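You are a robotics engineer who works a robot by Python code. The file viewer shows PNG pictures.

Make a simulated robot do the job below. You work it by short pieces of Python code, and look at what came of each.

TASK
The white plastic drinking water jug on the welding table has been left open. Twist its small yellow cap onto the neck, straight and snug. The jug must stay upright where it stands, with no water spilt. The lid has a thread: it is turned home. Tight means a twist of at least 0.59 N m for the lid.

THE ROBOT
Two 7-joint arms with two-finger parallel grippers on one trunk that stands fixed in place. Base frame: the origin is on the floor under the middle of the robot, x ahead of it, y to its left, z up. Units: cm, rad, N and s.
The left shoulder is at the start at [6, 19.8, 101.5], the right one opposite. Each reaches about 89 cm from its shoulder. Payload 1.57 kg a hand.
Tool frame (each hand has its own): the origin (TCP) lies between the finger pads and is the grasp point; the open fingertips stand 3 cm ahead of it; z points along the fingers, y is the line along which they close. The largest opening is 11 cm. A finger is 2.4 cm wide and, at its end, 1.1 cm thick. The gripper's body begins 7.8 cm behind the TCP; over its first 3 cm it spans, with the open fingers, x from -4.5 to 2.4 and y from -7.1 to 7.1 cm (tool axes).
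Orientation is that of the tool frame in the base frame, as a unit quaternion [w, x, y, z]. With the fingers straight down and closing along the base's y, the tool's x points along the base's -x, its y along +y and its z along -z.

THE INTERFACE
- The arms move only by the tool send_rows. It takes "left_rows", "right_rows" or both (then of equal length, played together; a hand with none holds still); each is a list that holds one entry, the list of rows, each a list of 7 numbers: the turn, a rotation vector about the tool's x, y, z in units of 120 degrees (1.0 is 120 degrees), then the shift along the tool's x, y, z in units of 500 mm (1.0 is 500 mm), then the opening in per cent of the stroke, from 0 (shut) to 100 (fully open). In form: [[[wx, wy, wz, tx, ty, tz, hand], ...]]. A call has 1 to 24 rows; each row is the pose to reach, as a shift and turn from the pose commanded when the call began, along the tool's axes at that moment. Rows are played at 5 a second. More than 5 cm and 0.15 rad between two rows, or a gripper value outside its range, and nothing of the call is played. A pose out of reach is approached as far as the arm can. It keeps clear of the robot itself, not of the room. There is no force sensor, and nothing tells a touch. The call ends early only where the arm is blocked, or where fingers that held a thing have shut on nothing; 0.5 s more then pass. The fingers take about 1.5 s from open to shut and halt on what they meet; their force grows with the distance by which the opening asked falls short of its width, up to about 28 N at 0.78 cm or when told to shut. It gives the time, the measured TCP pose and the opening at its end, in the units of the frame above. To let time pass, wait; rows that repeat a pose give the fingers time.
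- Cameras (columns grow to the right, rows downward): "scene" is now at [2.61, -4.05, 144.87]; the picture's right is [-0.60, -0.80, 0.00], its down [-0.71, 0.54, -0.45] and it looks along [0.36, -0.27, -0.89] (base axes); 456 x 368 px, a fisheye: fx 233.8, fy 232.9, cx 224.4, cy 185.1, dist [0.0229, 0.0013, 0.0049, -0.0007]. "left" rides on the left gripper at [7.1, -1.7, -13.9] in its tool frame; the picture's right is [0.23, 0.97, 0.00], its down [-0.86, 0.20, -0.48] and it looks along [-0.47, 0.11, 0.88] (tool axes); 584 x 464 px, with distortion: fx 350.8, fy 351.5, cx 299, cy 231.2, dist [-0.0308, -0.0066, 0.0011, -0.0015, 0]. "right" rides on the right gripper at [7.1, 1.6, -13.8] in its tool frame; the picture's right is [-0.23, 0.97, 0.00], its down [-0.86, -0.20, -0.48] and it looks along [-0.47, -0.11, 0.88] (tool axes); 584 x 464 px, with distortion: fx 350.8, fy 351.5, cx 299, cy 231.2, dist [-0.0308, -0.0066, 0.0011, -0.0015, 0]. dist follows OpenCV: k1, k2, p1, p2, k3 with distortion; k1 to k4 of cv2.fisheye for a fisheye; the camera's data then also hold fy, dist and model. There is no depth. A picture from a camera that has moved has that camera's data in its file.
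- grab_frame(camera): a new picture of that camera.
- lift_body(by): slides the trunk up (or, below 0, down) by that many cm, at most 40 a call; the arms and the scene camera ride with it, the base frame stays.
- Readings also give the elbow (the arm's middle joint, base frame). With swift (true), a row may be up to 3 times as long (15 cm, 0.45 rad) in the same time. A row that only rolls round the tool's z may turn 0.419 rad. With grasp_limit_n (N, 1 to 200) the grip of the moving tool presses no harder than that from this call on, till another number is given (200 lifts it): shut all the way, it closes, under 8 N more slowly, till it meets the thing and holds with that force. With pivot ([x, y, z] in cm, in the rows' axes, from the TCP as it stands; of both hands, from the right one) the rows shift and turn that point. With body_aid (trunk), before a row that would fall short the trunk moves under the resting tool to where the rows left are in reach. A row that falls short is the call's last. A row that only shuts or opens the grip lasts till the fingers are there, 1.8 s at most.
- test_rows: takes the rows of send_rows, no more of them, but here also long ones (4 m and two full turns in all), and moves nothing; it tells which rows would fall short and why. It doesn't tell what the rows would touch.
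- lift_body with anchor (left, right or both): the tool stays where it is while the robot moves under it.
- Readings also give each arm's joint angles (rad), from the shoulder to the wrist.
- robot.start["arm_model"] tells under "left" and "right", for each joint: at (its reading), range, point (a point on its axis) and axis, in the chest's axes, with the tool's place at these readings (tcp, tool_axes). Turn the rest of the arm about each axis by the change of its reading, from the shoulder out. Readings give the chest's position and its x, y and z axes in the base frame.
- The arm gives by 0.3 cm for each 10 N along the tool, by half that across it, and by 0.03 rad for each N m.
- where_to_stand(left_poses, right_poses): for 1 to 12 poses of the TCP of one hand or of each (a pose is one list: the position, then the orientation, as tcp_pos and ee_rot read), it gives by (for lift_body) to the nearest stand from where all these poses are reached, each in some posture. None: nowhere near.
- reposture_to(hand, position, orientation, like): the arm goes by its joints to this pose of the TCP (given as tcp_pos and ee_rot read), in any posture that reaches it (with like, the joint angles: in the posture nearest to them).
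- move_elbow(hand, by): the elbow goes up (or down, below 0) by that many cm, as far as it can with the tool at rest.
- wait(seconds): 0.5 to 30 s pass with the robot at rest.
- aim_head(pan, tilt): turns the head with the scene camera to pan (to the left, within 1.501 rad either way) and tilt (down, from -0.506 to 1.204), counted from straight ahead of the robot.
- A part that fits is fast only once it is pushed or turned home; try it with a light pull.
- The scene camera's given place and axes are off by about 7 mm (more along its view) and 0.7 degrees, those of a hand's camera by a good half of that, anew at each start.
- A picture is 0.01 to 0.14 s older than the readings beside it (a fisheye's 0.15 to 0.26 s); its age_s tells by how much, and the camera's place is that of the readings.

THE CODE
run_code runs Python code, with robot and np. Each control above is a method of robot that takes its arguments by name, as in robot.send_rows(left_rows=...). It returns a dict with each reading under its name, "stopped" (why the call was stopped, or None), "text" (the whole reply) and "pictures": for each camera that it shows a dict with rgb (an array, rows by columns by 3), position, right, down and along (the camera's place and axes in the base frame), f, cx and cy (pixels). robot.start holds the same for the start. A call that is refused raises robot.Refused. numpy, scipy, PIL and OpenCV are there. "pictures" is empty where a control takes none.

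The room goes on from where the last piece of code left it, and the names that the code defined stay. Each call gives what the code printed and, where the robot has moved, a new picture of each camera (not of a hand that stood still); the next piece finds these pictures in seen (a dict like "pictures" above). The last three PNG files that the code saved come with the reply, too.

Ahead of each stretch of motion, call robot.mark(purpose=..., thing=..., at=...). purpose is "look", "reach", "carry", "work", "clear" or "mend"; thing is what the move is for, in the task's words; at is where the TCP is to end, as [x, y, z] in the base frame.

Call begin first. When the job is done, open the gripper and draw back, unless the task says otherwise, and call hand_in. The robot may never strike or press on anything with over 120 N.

Request:
begin()

```text
The code runs in /workdir/runs/start0.
time: 0.0
left_tcp_pos: [56.69, 20.92, 100.1]
left_ee_rot: [0.0, 0.0, 1.0, 0.0]
left_opening: 11.01
left_joint angles: [-0.463, 0.52, -0.489, 1.306, -0.117, 1.377, 0.052]
left_elbow: [22.87, 22.26, 127.34]
right_tcp_pos: [55.0, -25.1, 101.93]
right_ee_rot: [0.0, 0.0, 1.0, 0.0]
right_opening: 11.02
right_joint angles: [-0.417, 0.431, -0.483, 1.335, -0.155, 1.408, -0.003]
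right_elbow: [20.92, -24.41, 128.34]
trunk travel left (down, up): [-46.3, 12.7]
chest position: [0.24, -0.0, 101.5]
chest axes: [[1.0, 0.0, -0.002], [0.0, 1.0, 0.0001], [0.002, -0.0001, 1.0]]
head pan, tilt: [-0.648, 1.1]
at 0 s; pictures: scene, right, left
```

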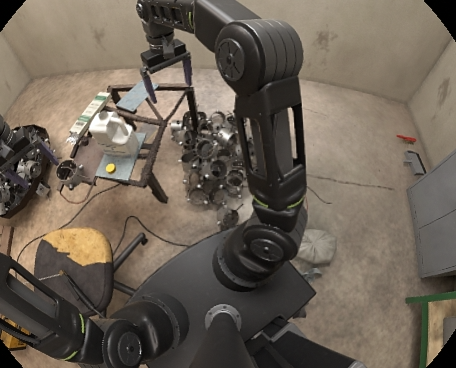

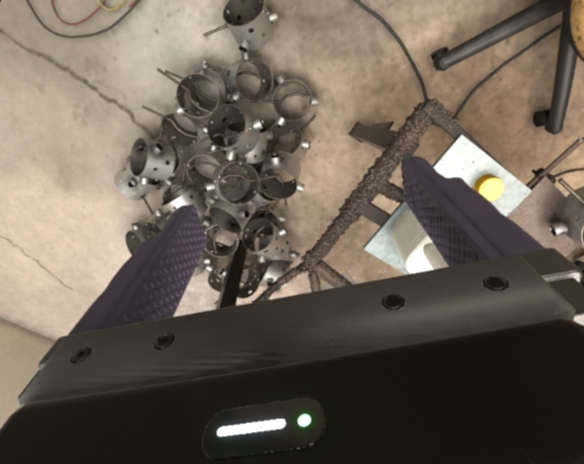

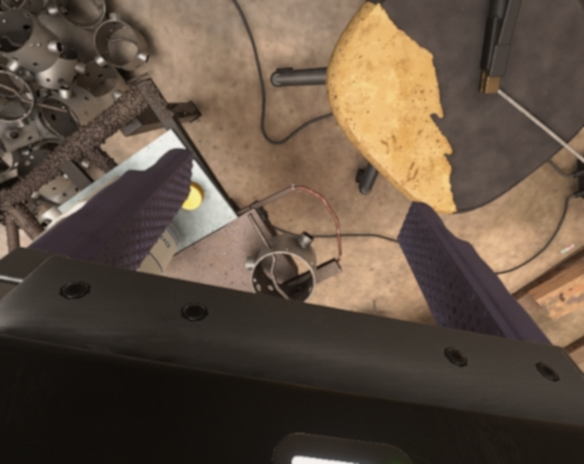

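```python
import cv2
from PIL import Image
S=robot.start
print(S.keys())
for k,p in S['pictures'].items():
    print(k,{a:(b if a!='rgb' else b.shape) for a,b in p.items()})
print(S['arm_model'])
def save(img,name,box=None,sc=1):
    if box: img=img[box[1]:box[3],box[0]:box[2]]
    Image.fromarray(cv2.resize(img,None,fx=sc,fy=sc,interpolation=cv2.INTER_CUBIC)).save(name)
save(S['pictures']['scene']['rgb'],'a.png',(40,70,210,220),6)
save(S['pictures']['right']['rgb'],'b.png',(340,90,584,300),4)
```

```text
dict_keys(['stopped', 'text', 'time', 'left_tcp_pos', 'left_ee_rot', 'left_opening', 'left_joint angles', 'left_elbow', 'right_tcp_pos', 'right_ee_rot', 'right_opening', 'right_joint angles', 'right_elbow', 'trunk travel left (down, up)', 'chest position', 'chest axes', 'head pan, tilt', 'pictures', 'arm_model'])
scene {'position': array([  2.61,  -4.05, 144.87]), 'right': array([-0.6039, -0.7971,  0.0011]), 'down': array([-0.7114,  0.5383, -0.4518]), 'along': array([ 0.3595, -0.2736, -0.8921]), 'f': 233.8, 'cx': 224.4, 'cy': 185.1, 'fy': 232.9, 'dist': array([ 0.0229,  0.0013,  0.0049, -0.0007]), 'model': 'fisheye', 'age_s': 0.209, 'rgb': (368, 456, 3)}
right {'position': array([ 47.93, -23.54, 115.7 ]), 'right': array([0.226 , 0.9741, 0.0019]), 'down': array([ 0.8549, -0.1993,  0.4789]), 'along': array([ 0.4669, -0.1066, -0.8779]), 'f': 350.8, 'cx': 299.0, 'cy': 231.2, 'fy': 351.5, 'dist': array([-0.0308, -0.0066,  0.0011, -0.0015,  0.    ]), 'model': 'radial', 'age_s': 0.072, 'rgb': (464, 584, 3)}
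left {'position': array([ 49.67,  19.44, 114.06]), 'right': array([-2.252e-01,  9.743e-01,  4.000e-04]), 'down': array([0.8565, 0.1978, 0.4766]), 'along': array([ 0.4644,  0.1076, -0.8791]), 'f': 350.8, 'cx': 299.0, 'cy': 231.2, 'fy': 351.5, 'dist': array([-0.0308, -0.0066,  0.0011, -0.0015,  0.    ]), 'model': 'radial', 'age_s': 0.085, 'rgb': (464, 584, 3)}
{'left': {'at': [-0.46321, 0.52028, -0.48834, 1.3062, -0.11676, 1.37776, 0.05306], 'range': [[-2.25147, 2.25147], [-1.46608, 2.05949], [-2.56563, 2.56563], [0.03491, 2.56563], [-2.86234, 2.86234], [-1.41372, 1.41372], [-3.00197, 3.00197]], 'point': [[5.83, 14.36, -15.02], [5.79, 19.85, 0.03], [9.89, 20.68, 8.28], [22.67, 22.31, 25.94], [33.88, 22.14, 27.43], [56.22, 20.95, 23.14], [56.24, 20.95, 16.14]], 'axis': [[-0.0019, 0.343, 0.9393], [0.4475, 0.8403, -0.306], [-0.4429, -0.089, -0.8922], [0.0307, 0.993, -0.1143], [-0.9807, 0.052, 0.1885], [0.053, 0.9986, 0.0], [-0.0033, 0.0001, 1.0]], 'slides': [False, False, False, False, False, False, False], 'tcp': [56.3, 20.95, -1.16], 'tool_axes': [[-1.0, -0.0001, -0.0033], [-0.0001, 1.0, -0.0001], [0.0033, -0.0001, -1.0]]}, 'right': {'at': [-0.41661, 0.43145, -0.48346, 1.3357, -0.15586, 1.40883, -0.00384], 'range': [[-2.25147, 2.25147], [-1.46608, 2.05949], [-2.56563, 2.56563], [0.03491, 2.56563], [-2.86234, 2.86234], [-1.41372, 1.41372], [-3.00197, 3.00197]], 'point': [[5.83, -14.34, -15.02], [5.79, -19.83, 0.04], [9.31, -21.24, 8.47], [20.85, -24.4, 26.76], [32.0, -25.0, 28.6], [54.49, -25.07, 25.02], [54.52, -25.07, 18.02]], 'axis': [[0.0019, 0.3428, -0.9394], [-0.4052, 0.8591, 0.3127], [0.3806, -0.1524, 0.9121], [0.0276, 0.9878, 0.1536], [0.9876, -0.0031, -0.1571], [0.0032, 1.0, 0.0003], [0.0041, 0.0003, -1.0]], 'slides': [False, False, False, False, False, False, False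], 'tcp': [54.59, -25.07, 0.72], 'tool_axes': [[-1.0, -0.0006, -0.0041], [-0.0006, 1.0, 0.0003], [0.0041, 0.0003, -1.0]]}}
at 0 s; pictures: a.png, b.png
```

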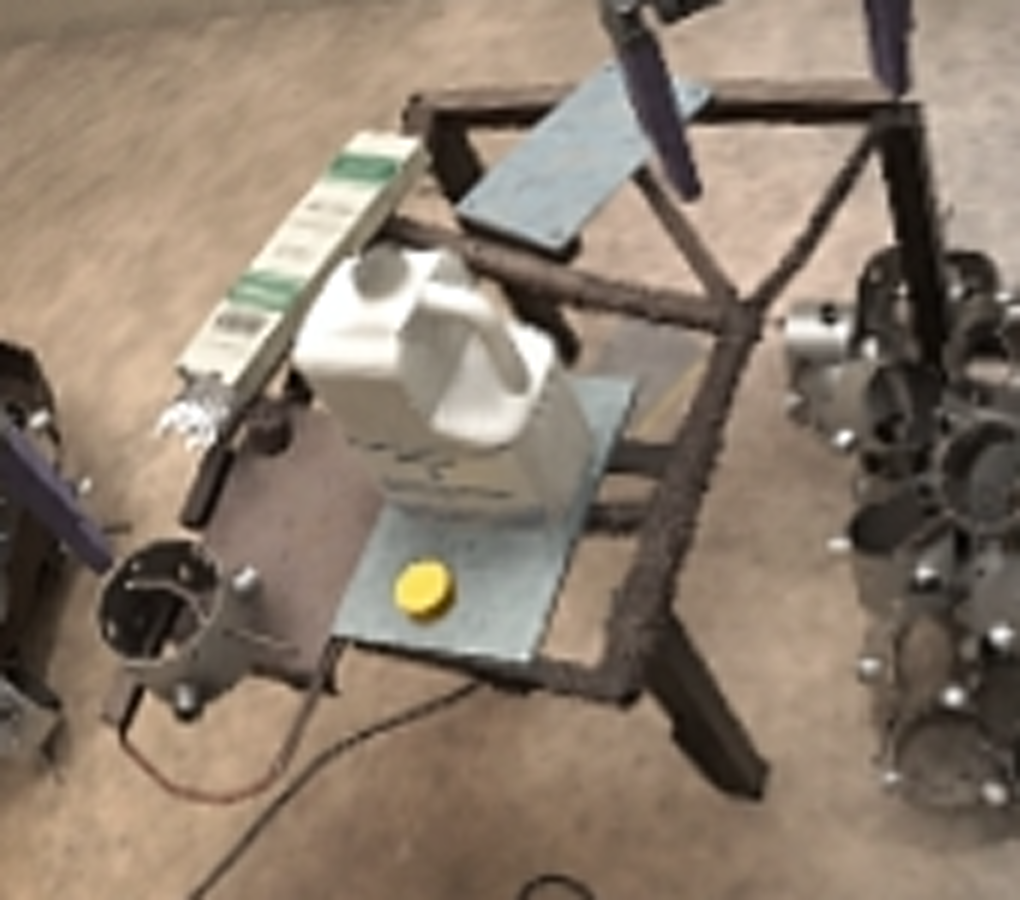

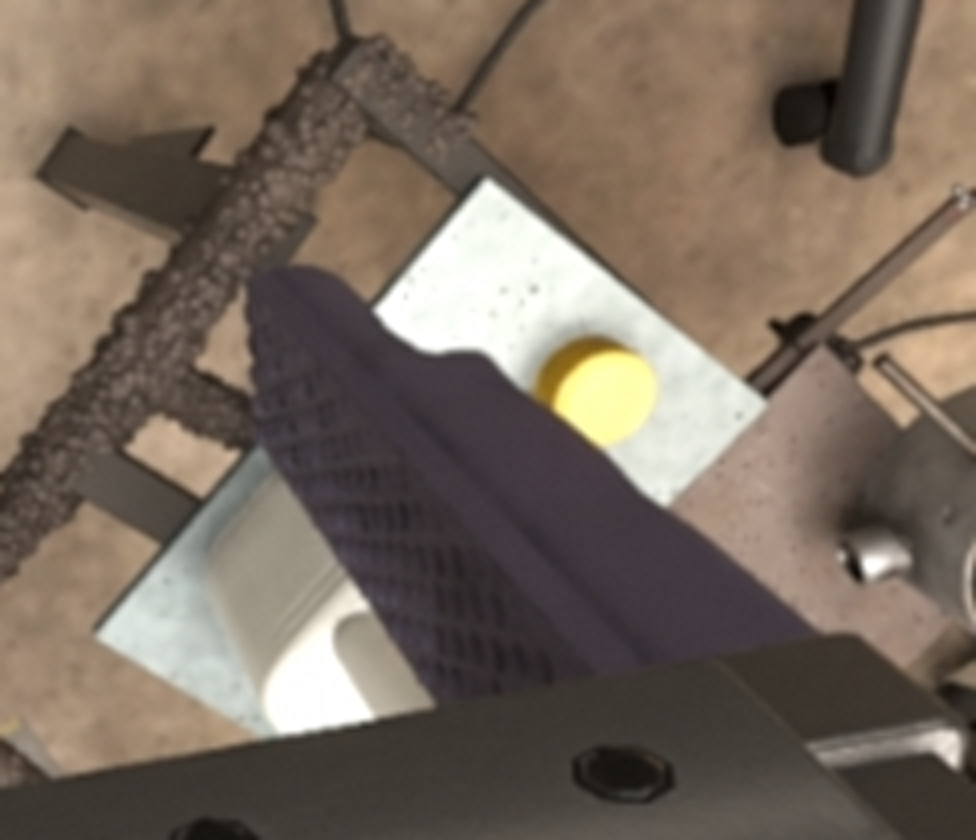

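```python
from scipy.spatial.transform import Rotation as Rot
def KD(p): return np.array([[p['f'],0,p['cx']],[0,p['fy'],p['cy']],[0,0,1.]]),np.array(p['dist'],float)
def Rc(p): return np.stack([p['right'],p['down'],p['along']],1)
def ray(p,uv):
    K,D=KD(p); a=np.array(uv,float).reshape(1,1,2)
    n=(cv2.fisheye.undistortPoints(a,K,D) if p['model']=='fisheye' else cv2.undistortPoints(a,K,D)).ravel()
    d=Rc(p)@np.array([n[0],n[1],1]); return np.array(p['position']),d/np.linalg.norm(d)
def proj(p,X):
    K,D=KD(p); X=np.atleast_2d(X).astype(float); c=np.linalg.solve(Rc(p),(X-p['position']).T).T
    c=np.ascontiguousarray(c).reshape(-1,1,3)
    f=cv2.fisheye.projectPoints if p['model']=='fisheye' else cv2.projectPoints
    return f(c,np.zeros(3),np.zeros(3),K,D)[0].reshape(-1,2)
def tri(*obs):
    A=np.zeros((3,3));b=np.zeros(3);rs=[ray(*o) for o in obs]
    for o,d in rs:
        M=np.eye(3)-np.outer(d,d);A+=M;b+=M@o
    X=np.linalg.solve(A,b)
    return X.round(2),[round(float(np.linalg.norm(np.cross(X-o,d))),2) for o,d in rs]
def atz(p,uv,z):
    o,d=ray(p,uv);return (o+d*(z-o[2])/d[2]).round(2)
P0=S['pictures'];s0,r0,l0=P0['scene'],P0['right'],P0['left']
A=lambda x,y:(40+(x+.5)/6-.5,70+(y+.5)/6-.5)
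B=lambda x,y:(340+(x+.5)/4-.5,90+(y+.5)/4-.5)
print('cap',tri((s0,A(421,586)),(r0,B(605,397))))
print('cap3',tri((s0,A(421,586)),(r0,B(605,397)),(l0,(189,196))))
print('plate c1',tri((s0,A(530,660)),(r0,B(486,178)),(l0,(170,129))))
print('plate c2',tri((s0,A(333,632)),(r0,B(767,402)),(l0,(238,217))))
print('plate c3',tri((s0,A(636,380)),(r0,B(98,634))))
for z in (70,75,80,85):print(atz(s0,A(380,270),z))
save(l0['rgb'],'c.png',(100,100,350,320),4)
```

```text
cap (array([80.23,  6.79, 54.53]), [0.46, 0.46])
cap3 (array([78.4 ,  6.02, 56.52]), [0.9, 0.7, 0.8])
plate c1 (array([67.65,  1.44, 54.79]), [0.76, 0.68, 0.7])
plate c2 (array([81.83, 14.95, 53.91]), [0.75, 0.54, 0.71])
plate c3 (array([ 88.97, -18.26,  52.77]), [0.65, 0.65])
[99.62 -3.05 70.  ]
[93.15 -3.11 75.  ]
[86.67 -3.18 80.  ]
[80.19 -3.25 85.  ]
at 0 s; pictures: c.png
```

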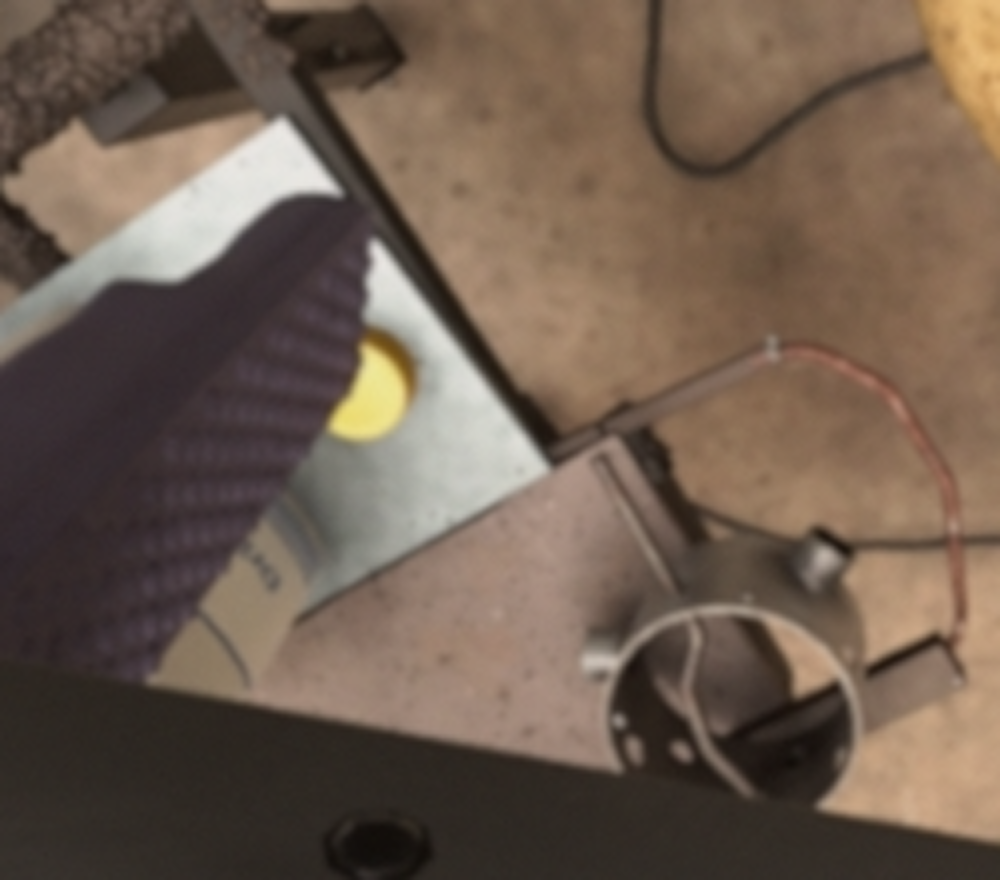

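```python
robot.mark(purpose="look",thing="water jug and yellow cap",at=[56.69,20.92,100.1])
r=robot.aim_head(pan=0.0,tilt=0.72)
print(r['text'])
s1=robot.grab_frame(camera='scene')['pictures']['scene']
print({a:b for a,b in s1.items() if a!='rgb'})
save(s1['rgb'],'a.png',None,2.5)
save(s1['rgb'],'b.png',(170,130,290,250),8)
```

```text
time: 1.4
left_tcp_pos: [56.67, 20.89, 100.13]
left_ee_rot: [-0.001, 0.0, 1.0, 0.0]
left_opening: 11.01
left_joint angles: [-0.464, 0.52, -0.489, 1.306, -0.117, 1.379, 0.054]
left_elbow: [22.87, 22.26, 127.34]
right_tcp_pos: [54.98, -25.13, 101.95]
right_ee_rot: [-0.001, 0.0, 1.0, 0.0]
right_opening: 11.02
right_joint angles: [-0.415, 0.431, -0.483, 1.335, -0.155, 1.41, -0.005]
right_elbow: [20.92, -24.41, 128.34]
trunk travel left (down, up): [-46.3, 12.7]
chest position: [0.25, -0.0, 101.5]
chest axes: [[1.0, 0.0, -0.002], [0.0, 1.0, 0.0001], [0.002, -0.0001, 1.0]]
head pan, tilt: [0.0, 0.723]
{'position': array([ 6.3200e+00, -2.0000e-02,  1.4787e+02]), 'right': array([-5.e-04, -1.e+00, -1.e-04]), 'down': array([-6.622e-01,  4.000e-04, -7.493e-01]), 'along': array([ 7.493e-01, -3.000e-04, -6.622e-01]), 'f': 233.8, 'cx': 224.4, 'cy': 185.1, 'fy': 232.9, 'dist': array([ 0.0229,  0.0013,  0.0049, -0.0007]), 'model': 'fisheye', 'age_s': 0.209}
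at 1 s; pictures: scene, a.png, b.png
```

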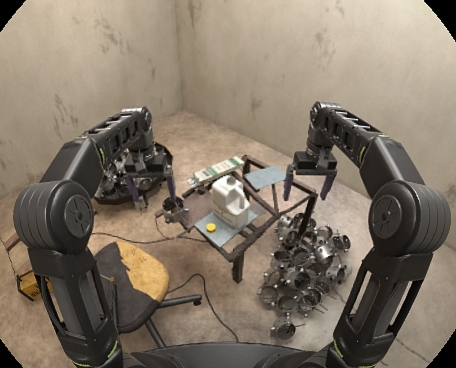

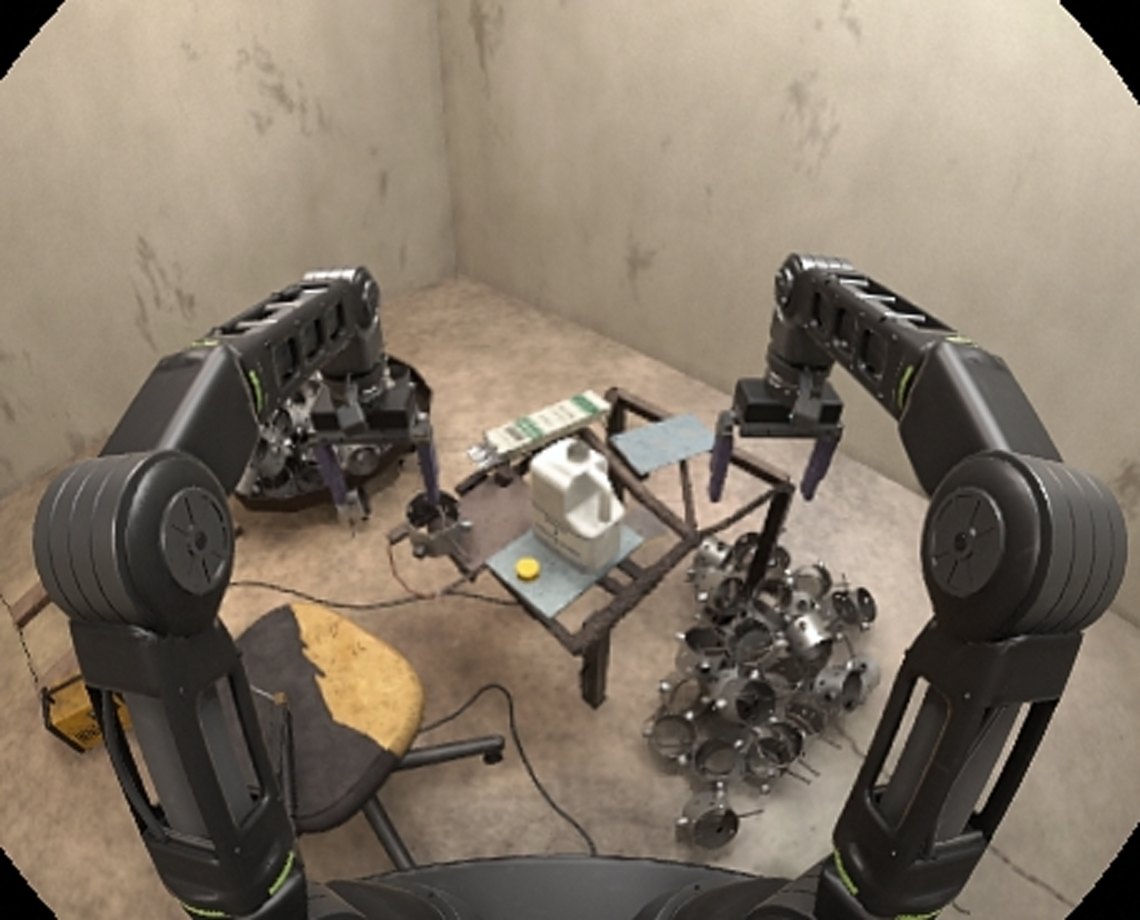

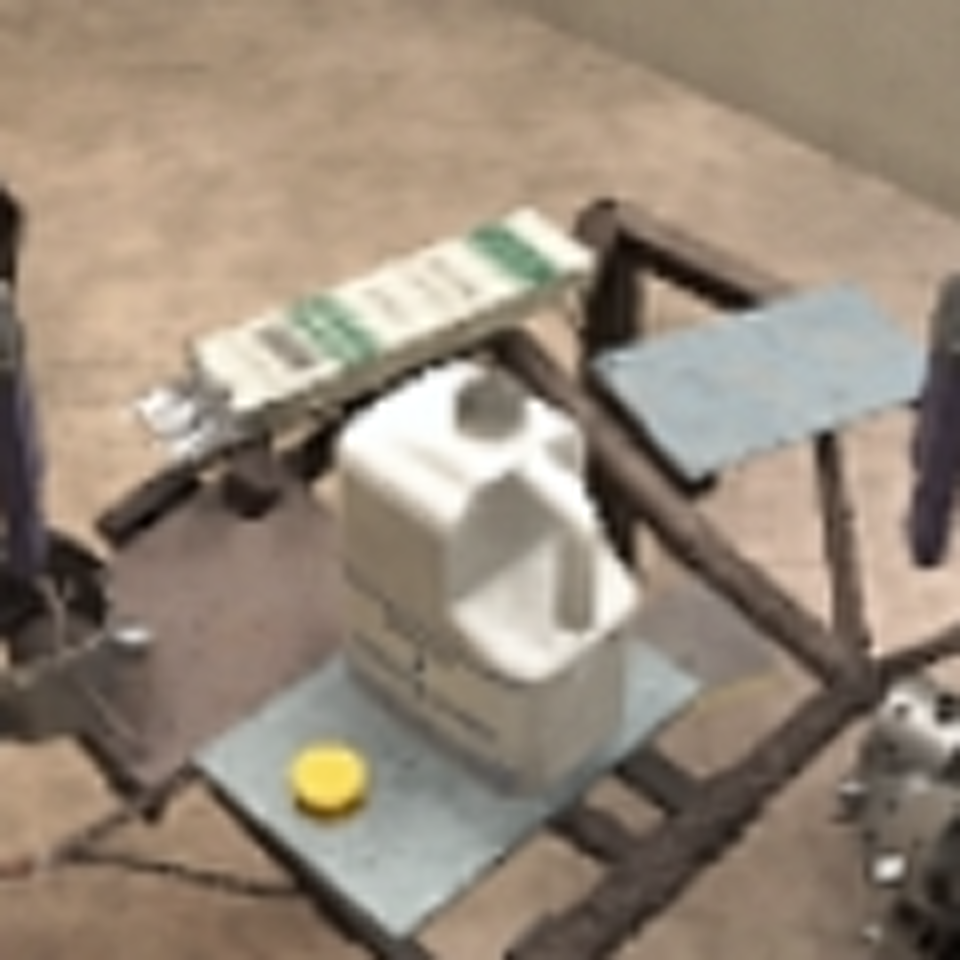

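```python
def crop(x0,y0,s): return lambda x,y:(x0+(x+.5)/s-.5,y0+(y+.5)/s-.5)
C=crop(170,130,8);L=crop(100,100,4);F=crop(0,0,2.5)
print('cap',tri((s1,C(329,772)),(r0,B(605,397)),(l0,L(357,388))), tri((r0,B(605,397)),(l0,L(357,388))))
print('c1',tri((s1,C(398,935)),(r0,B(486,178)),(l0,L(283,116))),tri((r0,B(486,178)),(l0,L(283,116))))
print('c2',tri((s1,C(192,756)),(r0,B(767,402)),(l0,L(553,466))),tri((r0,B(767,402)),(l0,L(553,466))))
print('c3',tri((s1,C(700,685)),(r0,B(98,634))))
print('chair post',tri((s1,F(280,698)),(l0,(490,85))), tri((s0,(62,272)),(l0,(490,85))))
print('ring',tri((s1,F(434,510)),(l0,L(733,715))))
for n,uv in dict(bl=(350,672),bm=(530,795),br=(620,725)).items(): print(n,atz(s1,C(*uv),54))
for z in (74,76,78,80,82):
    print(z,[atz(s1,C(*uv),z) for uv in [(490,400),(340,440),(450,520),(460,365),(580,430)]])
for z in (64,66,68,70): print(z,[atz(s1,C(*uv),z) for uv in [(530,675),(637,595),(450,615)]])
```

```text
cap (array([78.57,  6.03, 56.24]), [0.84, 0.58, 0.75]) (array([78.54,  5.65, 55.89]), [0.51, 0.51])
c1 (array([67.69,  1.56, 54.46]), [0.86, 0.7, 0.77]) (array([67.66,  1.12, 54.07]), [0.57, 0.57])
c2 (array([81.85, 15.06, 53.68]), [0.89, 0.6, 0.84]) (array([81.74, 14.63, 53.5 ]), [0.57, 0.57])
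c3 (array([ 89.99, -18.29,  51.21]), [0.56, 0.56])
chair post (array([48.27, 51.67, 52.87]), [0.22, 0.22]) (array([48.29, 51.14, 53.48]), [0.03, 0.03])
ring (array([82.76, 24.42, 68.38]), [0.04, 0.04])
bl [89.45  5.88 54.  ]
bm [78.99 -5.81 54.  ]
br [ 84.74 -11.89  54.  ]
74 [array([94.02, -3.2 , 74.  ]), array([90.3 ,  5.85, 74.  ]), array([83.36, -0.69, 74.  ]), array([97.44, -1.39, 74.  ]), array([91.21, -8.57, 74.  ])]
76 [array([91.65, -3.11, 76.  ]), array([88.03,  5.69, 76.  ]), array([81.27, -0.68, 76.  ]), array([94.98, -1.36, 76.  ]), array([88.91, -8.34, 76.  ])]
78 [array([89.27, -3.03, 78.  ]), array([85.75,  5.54, 78.  ]), array([79.19, -0.66, 78.  ]), array([92.51, -1.32, 78.  ]), array([86.61, -8.11, 78.  ])]
80 [array([86.9 , -2.94, 80.  ]), array([83.48,  5.38, 80.  ]), array([77.1 , -0.64, 80.  ]), array([90.04, -1.28, 80.  ]), array([84.31, -7.88, 80.  ])]
82 [array([84.52, -2.86, 82.  ]), array([81.21,  5.22, 82.  ]), array([75.02, -0.62, 82.  ]), array([87.57, -1.24, 82.  ]), array([82.01, -7.64, 82.  ])]
64 [array([80.35, -5.5 , 64.  ]), array([ 86.97, -12.42,  64.  ]), array([85.31, -0.75, 64.  ])]
66 [array([78.58, -5.37, 66.  ]), array([ 85.05, -12.12,  66.  ]), array([83.42, -0.73, 66.  ])]
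68 [array([76.82, -5.24, 68.  ]), array([ 83.12, -11.82,  68.  ]), array([81.54, -0.71, 68.  ])]
70 [array([75.05, -5.1 , 70.  ]), array([ 81.2 , -11.53,  70.  ]), array([79.66, -0.69, 70.  ])]
at 1 s; pictures: none, as the robot has not moved
```

```python
def ori(head,pitch,roll=0):
    h,p=np.radians([head,pitch])
    z=np.array([np.cos(h)*np.cos(p),np.sin(h)*np.cos(p),-np.sin(p)]);y=np.array([-np.sin(h),np.cos(h),0])
    return Rot.from_matrix(np.stack([np.cross(y,z),y,z],1))*Rot.from_rotvec([0,0,np.radians(roll)])
def q(R): x=R.as_quat();return [float(x[3]),float(x[0]),float(x[1]),float(x[2])]
def RQ(w): return Rot.from_quat([w[1],w[2],w[3],w[0]])
def pose(c,R,off=0): return [float(v) for v in np.array(c)-R.apply([0,0,off])]+q(R)
N=np.array([88,-3,79.5])
print(robot.where_to_stand(left_poses=[pose(N,ori(-15,90))])['text'])
print(robot.where_to_stand(left_poses=[pose(N,ori(-15,20))]))
import time
for hand in('left','right'):
  for pitch in (10,20,30):
    t=time.time()
    print(hand,pitch,[(h,robot.where_to_stand(**{hand+'_poses':[pose(N,ori(h,pitch),1.2)]}).get('by')) for h in (range(-50,25,5) if hand=='left' else range(-25,50,5))],time.time()-t)
```

```text
by: None
{'stopped': None, 'text': 'by: None', 'by': None, 'pictures': {}}
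left 10 [(-50, None), (-45, None), (-40, None), (-35, None), (-30, -20.0), (-25, -10.0), (-20, -10.0), (-15, -10.0), (-10, -10.0), (-5, -10.0), (0, -20.0), (5, None), (10, None), (15, None), (20, None)] 1.6598193645477295
left 20 [(-50, None), (-45, None), (-40, None), (-35, None), (-30, None), (-25, None), (-20, -10.0), (-15, -10.0), (-10, -10.0), (-5, None), (0, None), (5, None), (10, None), (15, None), (20, None)] 1.667520523071289
left 30 [(-50, None), (-45, None), (-40, None), (-35, None), (-30, None), (-25, None), (-20, None), (-15, None), (-10, None), (-5, None), (0, None), (5, None), (10, None), (15, None), (20, None)] 1.6435985565185547
right 10 [(-25, None), (-20, None), (-15, None), (-10, -20.0), (-5, -10.0), (0, -10.0), (5, -10.0), (10, -10.0), (15, -10.0), (20, -10.0), (25, -10.0), (30, -10.0), (35, None), (40, None), (45, None)] 1.6330130100250244
right 20 [(-25, None), (-20, None), (-15, None), (-10, None), (-5, -10.0), (0, -10.0), (5, -10.0), (10, -10.0), (15, -10.0), (20, -10.0), (25, -10.0), (30, None), (35, None), (40, None), (45, None)] 1.6398084163665771
right 30 [(-25, None), (-20, None), (-15, None), (-10, None), (-5, None), (0, None), (5, None), (10, None), (15, None), (20, None), (25, None), (30, None), (35, None), (40, None), (45, None)] 1.6321070194244385
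at 1 s; pictures: scene
```

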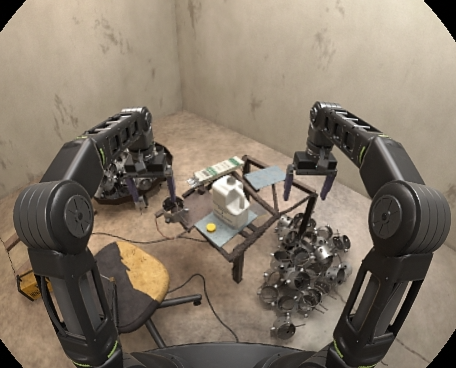

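```python
AM=S['arm_model']
def fk(hand,j,chest=np.array([0.25,0,101.5]),pts=False):
    m=AM[hand];R=np.eye(3);t=np.zeros(3);P=[]
    for i in range(7):
        a=np.array(m['axis'][i]);a/=np.linalg.norm(a);p=np.array(m['point'][i])
        P.append(R@p+t)
        Ri=Rot.from_rotvec(a*(j[i]-m['at'][i])).as_matrix()
        t=t+R@(p-Ri@p);R=R@Ri
    CA=np.array(S['chest axes']).T
    pos=CA@(R@np.array(m['tcp'])+t)+chest;Rt=Rot.from_matrix(CA@R@np.array(m['tool_axes']).T)
    if pts: return pos,Rt,np.array(P)@CA.T+chest
    return pos,Rt
for h in('left','right'):
    p,R,P=fk(h,S[h+'_joint angles'],pts=True);print(p,q(R))
    for j4 in (0.035,0.1,0.2,0.3):
        j=list(S[h+'_joint angles']);j[3]=j4;p,R,P=fk(h,j,pts=True);print(j4,np.linalg.norm(P[5]-P[1]),np.linalg.norm(p-P[5]))
ST=dict(r)
def row(p0,R0,p,R,g): return [float(v) for v in (R0.inv()*R).as_rotvec()/np.radians(120)]+[float(v) for v in R0.inv().apply(np.array(p)-p0)/50]+[float(g)]
p0=np.array(ST['left_tcp_pos']);R0=RQ(ST['left_ee_rot'])
for x in (92,93,93.5,94,94.5,95,96):
    print(x,robot.test_rows(left_rows=[[row(p0,R0,[x,19.85,101.5],ori(0,0),100)]])['text'], robot.where_to_stand(left_poses=[pose([x,19.85,101.5],ori(0,0))])['by'])
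```

```text
[ 56.57100923  20.99969644 100.2416777 ] [0.0011871378550532916, 5.592581301036893e-05, 0.9999992776335075, 0.00017974559780570642]
0.035 64.42777653224226 24.300179923357838
0.1 64.591687189132 24.30017999252134
0.2 64.7108392815489 24.300180087055946
0.3 64.6685241522271 24.300180167183342
[ 54.88263272 -25.02239557 102.15867285] [0.0021069248605653, -7.920719303186811e-05, 0.9999974622910502, 0.0007937287396454962]
0.035 64.41334824844144 24.300254093668094
0.1 64.5776595352908 24.300254168214728
0.2 64.6974582353379 24.30025426354168
0.3 64.65582493363549 24.300254337243526
92 every row is in reach None
93 every row is in reach None
93.5 every row is in reach None
94 every row is in reach None
94.5 every row is in reach None
95 every row is in reach None
96 left hand would fall short: row 1 (row 1: the arm is stretched; short by 1.1 cm and 0.035 rad; no clear posture reaches the last pose from here; with body_aid the robot looks for a place from which the rows are in reach) None
at 1 s; pictures: scene
```

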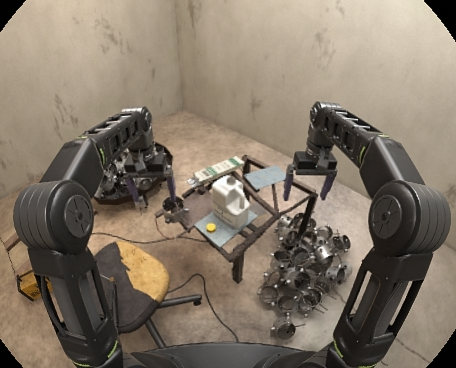

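```python
robot.mark(purpose="reach",thing="yellow cap and water jug",at=[56.7,20.9,83.1])
ST=robot.lift_body(by=-17);print(ST['text'])
s2=robot.grab_frame(camera='scene')['pictures']['scene']
l2=robot.grab_frame(camera='left')['pictures']['left'];r2=robot.grab_frame(camera='right')['pictures']['right']
save(s2['rgb'],'a.png',(170,105,290,225),8)
```

```text
time: 4.0
left_tcp_pos: [56.65, 20.95, 83.01]
left_ee_rot: [-0.001, 0.0, 1.0, 0.0]
left_opening: 11.01
left_joint angles: [-0.461, 0.522, -0.483, 1.302, -0.119, 1.381, 0.054]
left_elbow: [22.97, 22.18, 110.63]
right_tcp_pos: [54.96, -25.08, 84.92]
right_ee_rot: [0.0, 0.0, 1.0, 0.0]
right_opening: 11.02
right_joint angles: [-0.419, 0.431, -0.485, 1.335, -0.155, 1.41, -0.003]
right_elbow: [21.17, -24.45, 111.15]
trunk travel left (down, up): [-29.3, 29.7]
chest position: [0.04, -0.01, 84.41]
chest axes: [[1.0, 0.0, -0.002], [0.0, 1.0, 0.0001], [0.002, -0.0001, 1.0]]
head pan, tilt: [0.0, 0.721]
at 4 s; pictures: scene, right, left, a.png
```

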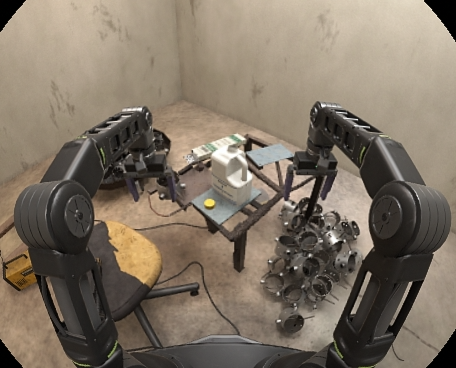

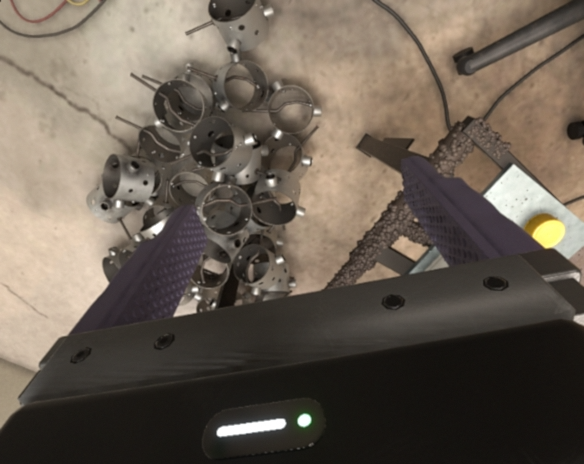

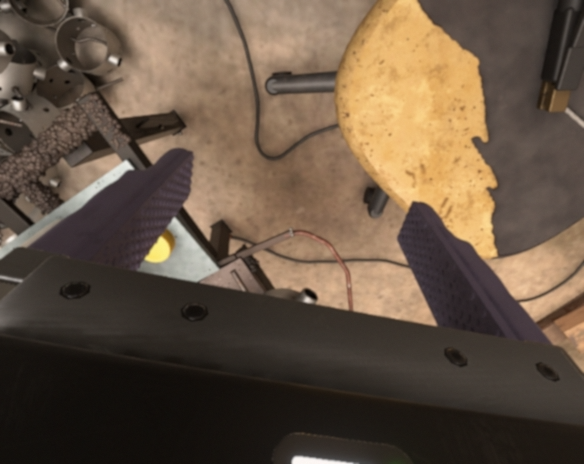

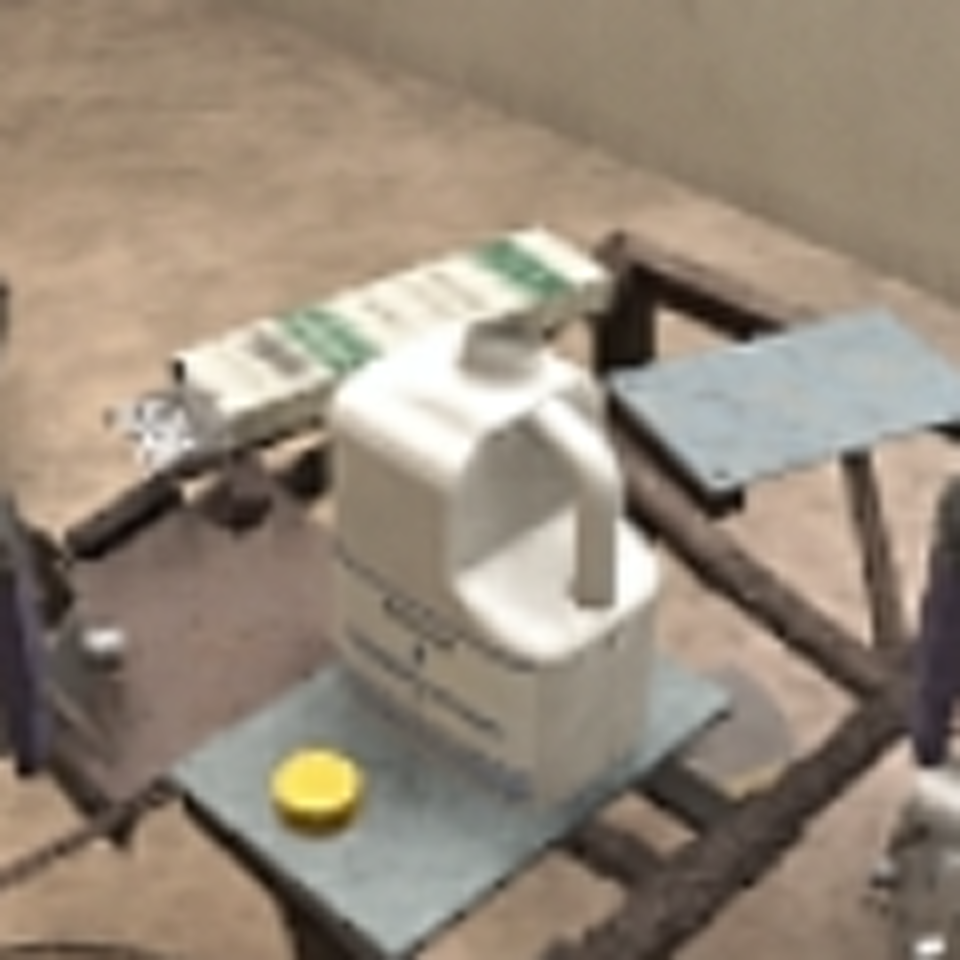

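```python
D=crop(170,105,8)
print('neck',tri((s1,C(490,395)),(s2,D(503,335))))
print('cap',tri((s1,C(329,772)),(s2,D(317,780))))
print('handle foot',tri((s1,C(574,625)),(s2,D(595,600))))
from scipy.spatial.transform import Slerp
from scipy.interpolate import PchipInterpolator
CMD={h:(np.array(ST[h+'_tcp_pos']),RQ(ST[h+'_ee_rot']),100) for h in('left','right')}
def path(hand,wps,n,ease=True,ts=None):
    # wps: list of (pos,R,grip)
    W=[CMD[hand]]+list(wps)
    if ts is None:
        d=[0]+[max(np.linalg.norm(np.array(b[0])-a[0])/5,(a[1].inv()*b[1]).magnitude()/.15,.05) for a,b in zip(W,W[1:])]
        ts=np.cumsum(d)/sum(d)
    ts=np.array(ts,float);ts[-1]=1
    u=np.arange(1,n+1)/n
    if ease: u=0.5*u+0.5*(3*u**2-2*u**3)
    u=np.clip(u,0,1)
    P=PchipInterpolator(ts,np.array([w[0] for w in W],float))(u);Rr=Slerp(ts,Rot.concatenate([w[1] for w in W]))(u);G=np.interp(u,ts,[w[2] for w in W])
    return [(P[i],Rr[i],G[i]) for i in range(n)]
def mk(hand,pa): return [[row(CMD[hand][0],CMD[hand][1],*w) for w in pa]]
def test(**pa): return robot.test_rows(**{h+'_rows':mk(h,p) for h,p in pa.items()})['text']
def hp(R):
    z=R.apply([0,0,1]);y=R.apply([0,1,0]);return np.degrees([np.arctan2(z[1],z[0]),-np.arcsin(z[2]),np.arcsin(y[2])]).round(2)
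def go(kw={},**pa):
    global ST
    ST=robot.send_rows(**{h+'_rows':mk(h,p) for h,p in pa.items()},**kw)
    print('t',ST['time'],'stopped',ST['stopped'],'chest',ST.get('chest position'))
    for h,p in pa.items():
        CMD[h]=p[-1]
        R=RQ(ST[h+'_ee_rot'])
        print(h,ST[h+'_tcp_pos'],'err',(np.array(ST[h+'_tcp_pos'])-p[-1][0]).round(2),'hpr',hp(R),'cmd',hp(p[-1][1]),'open',ST[h+'_opening'],ST[h+'_joint angles'])
    return ST
pl=path('left',[([66,13,69],ori(-22,35),80)],12);pr=path('right',[([68,-21,77],ori(32,32),100)],12)
print(test(left=pl,right=pr))
print(test(left=path('left',[([66,13,69],ori(-22,35),80),([73,9.5,59],ori(-32,10),80),([77.5,6.5,56],ori(-32,10),80),([74,7,72],ori(-20,10),80),([78,3,84],ori(-5,10),80),([87,-3,83],ori(8,10),80),([87,-3,80],ori(8,10),80),([87,-2.3,80],ori(-38,10),80)],24,False)))
print(test(right=path('right',[([68,-21,77],ori(32,32),100),([82,-8.5,70],ori(50,5),100)],24,False)))
```

```text
neck (array([85.62, -3.07, 81.43]), [0.18, 0.18])
cap (array([78.17,  6.68, 57.39]), [0.02, 0.02])
handle foot (array([79.56, -7.94, 69.21]), [0.12, 0.12])
every row is in reach
every row is in reach
every row is in reach
at 4 s; pictures: scene
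```

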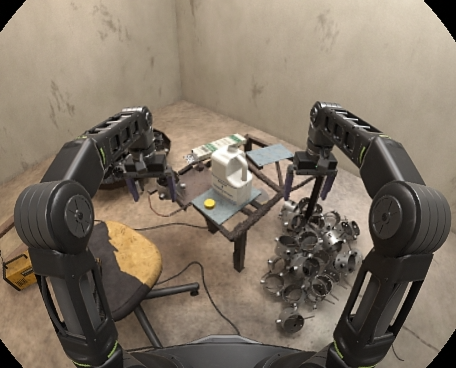

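```python
robot.mark(purpose="reach",thing="yellow cap (left hand) and water jug (right hand)",at=[68,12,64])
pl=path('left',[([68,12,64],ori(-26,24),80)],13);pr=path('right',[([70,-19,77],ori(36,22),80)],13)
print(test(left=pl,right=pr))
go(left=pl,right=pr)
def grab(c): return robot.grab_frame(camera=c)['pictures'][c]
s3,l3,r3=grab('scene'),grab('left'),grab('right')
save(l3['rgb'],'a.png',(0,0,584,360),2);save(r3['rgb'],'b.png',(0,0,584,360),2)
```

```text
every row is in reach
t 7.9 stopped None chest [0.05, -0.02, 84.4]
left [67.89, 12.04, 64.2] err [-0.11  0.04  0.2 ] hpr [-25.96  23.98   0.08] cmd [-26.  24.   0.] open 8.9 [0.52, 0.843, 0.459, 1.908, -0.452, -0.483, -0.511]
right [69.88, -19.06, 77.2] err [-0.12 -0.06  0.2 ] hpr [3.601e+01 2.195e+01 2.000e-02] cmd [36. 22.  0.] open 8.89 [0.714, 0.613, 0.611, 1.738, 1.257, 0.337, -2.248]
at 8 s; pictures: scene, right, left, a.png, b.png
```

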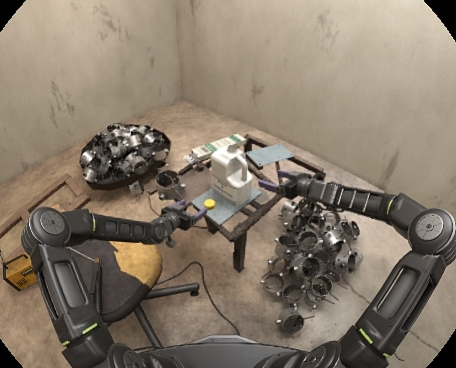

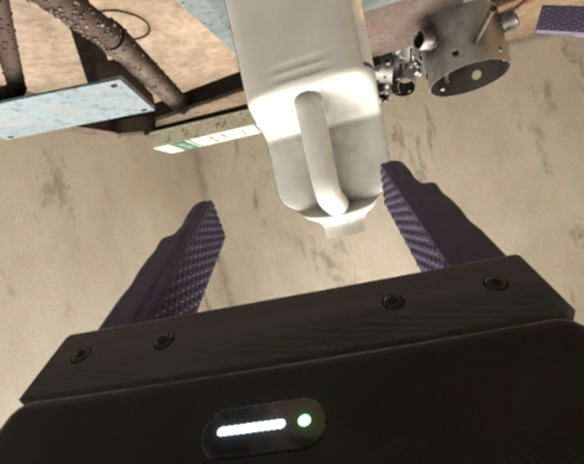

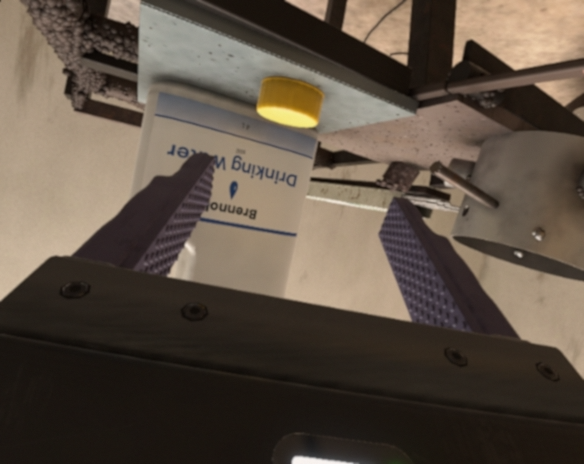

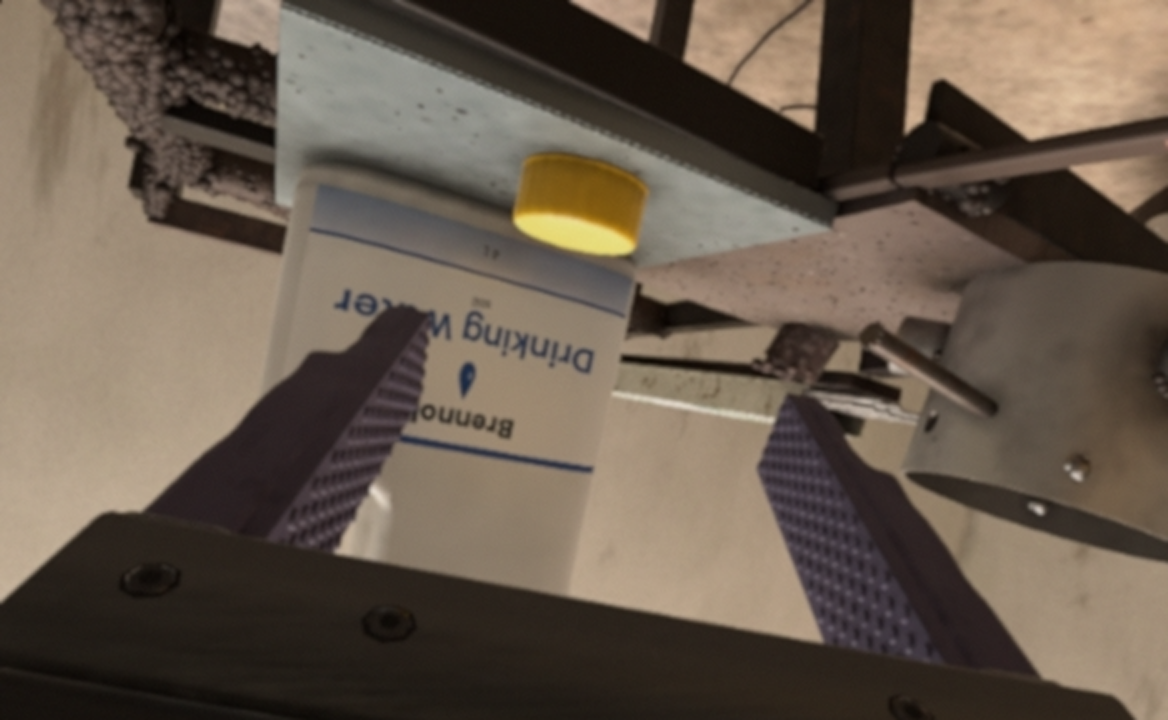

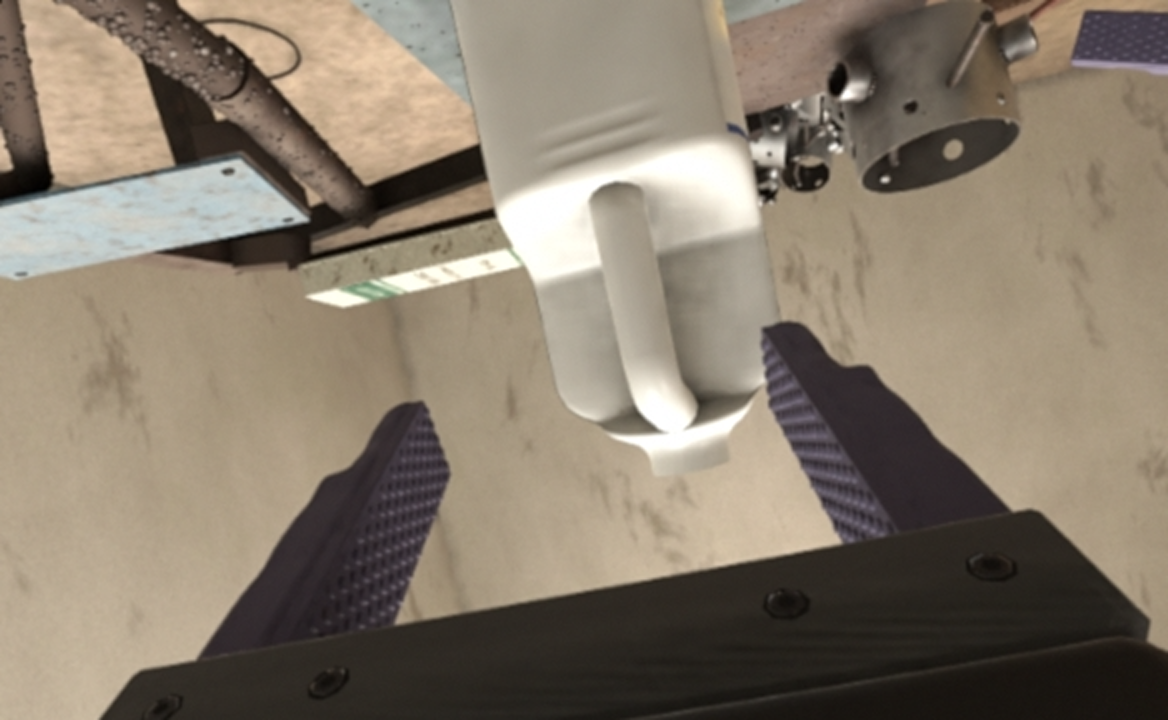

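```python
from PIL import ImageDraw
def zoom(p,box,sc,name,pts=None,curves=None,grid=10,gain=1):
    img=(p['rgb'] if isinstance(p,dict) else p)[box[1]:box[3],box[0]:box[2]]
    img=np.clip(img*float(gain),0,255).astype(np.uint8)
    im=Image.fromarray(cv2.resize(img,None,fx=sc,fy=sc,interpolation=cv2.INTER_CUBIC));d=ImageDraw.Draw(im)
    T=lambda u,v:((u-box[0]+.5)*sc-.5,(v-box[1]+.5)*sc-.5)
    if pts is not None:
        for u,v in pts:
            x,y=T(u,v);d.line([x-5,y,x+5,y],fill='red');d.line([x,y-5,x,y+5],fill='red')
    for c in curves or []:
        for u,v in c:
            x,y=T(u,v);d.ellipse([x-1,y-1,x+1,y+1],fill='red')
    im.save(name);return crop(box[0],box[1],sc)
Za=zoom(l3,(170,60,430,250),4,'a.png',gain=1.4)
Zb=zoom(r3,(270,140,420,250),7,'b.png')
Zc=zoom(s3,(150,135,290,245),8,'c.png')
print(l3['position'],r3['position'])
```

```text
[53.23 17.47 63.48] [ 56.24 -26.71  75.59]
at 8 s; pictures: a.png, b.png, c.png
```

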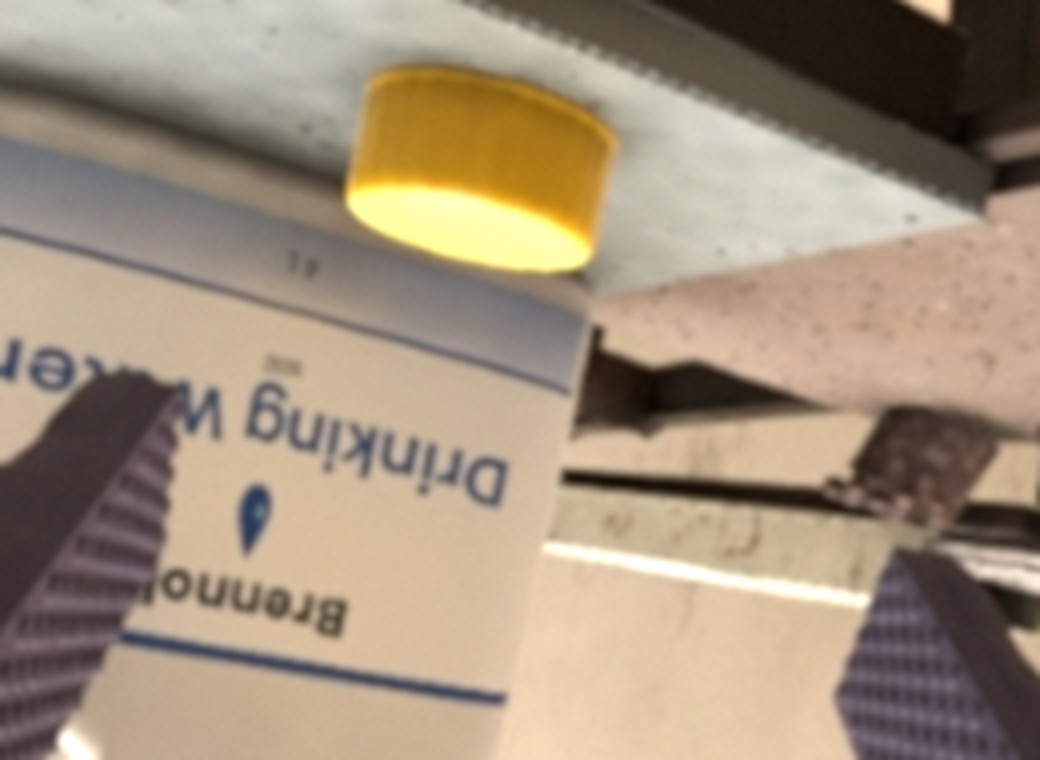

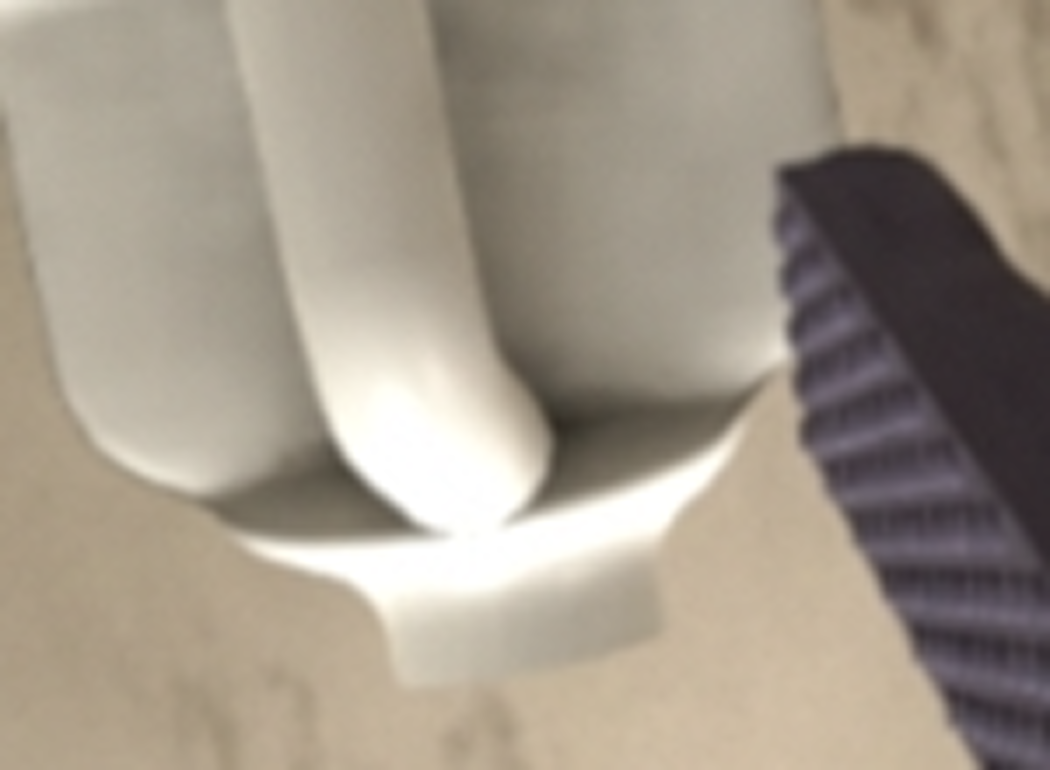

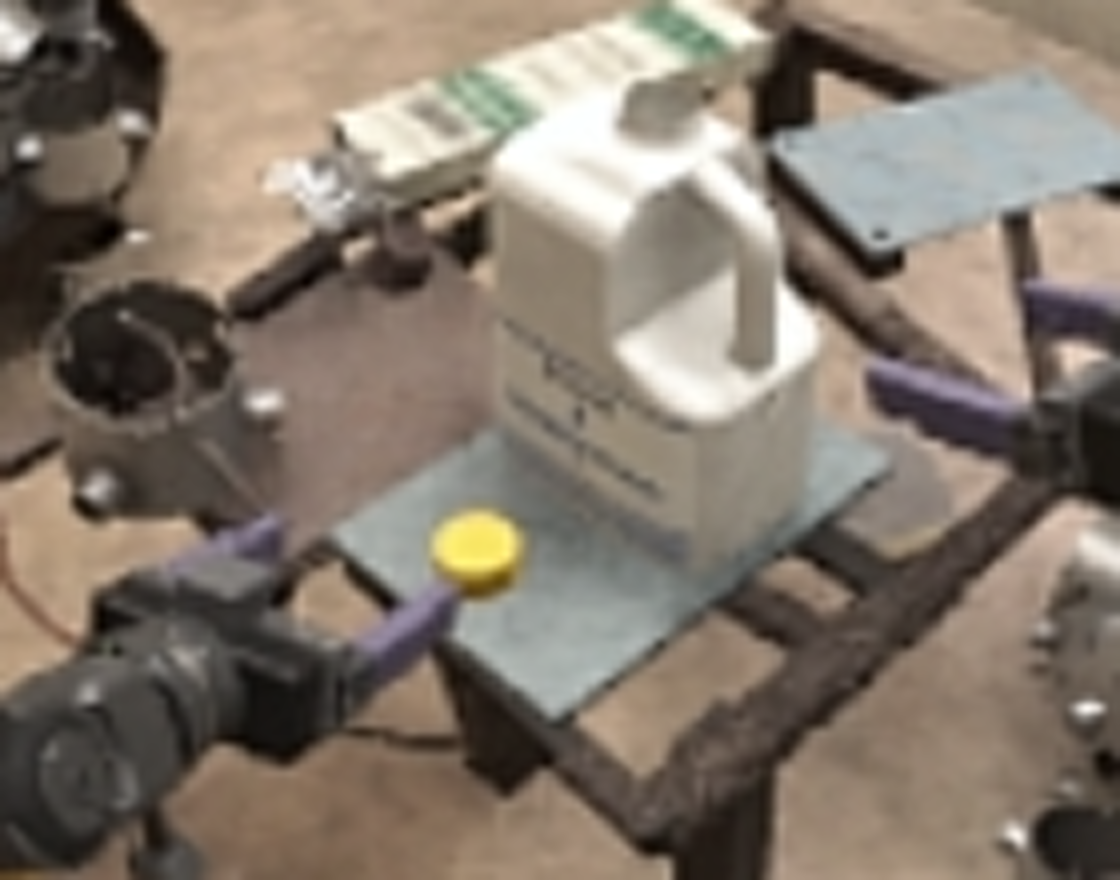

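```python
Zd=zoom(l2,(100,130,450,300),4,'a.png',gain=1.3)
Ze=zoom(r2,(384,130,584,280),5,'b.png')
Zf=zoom(r3,(170,0,584,260),3,'c.png')
```

```text
at 8 s; pictures: a.png, b.png, c.png
```

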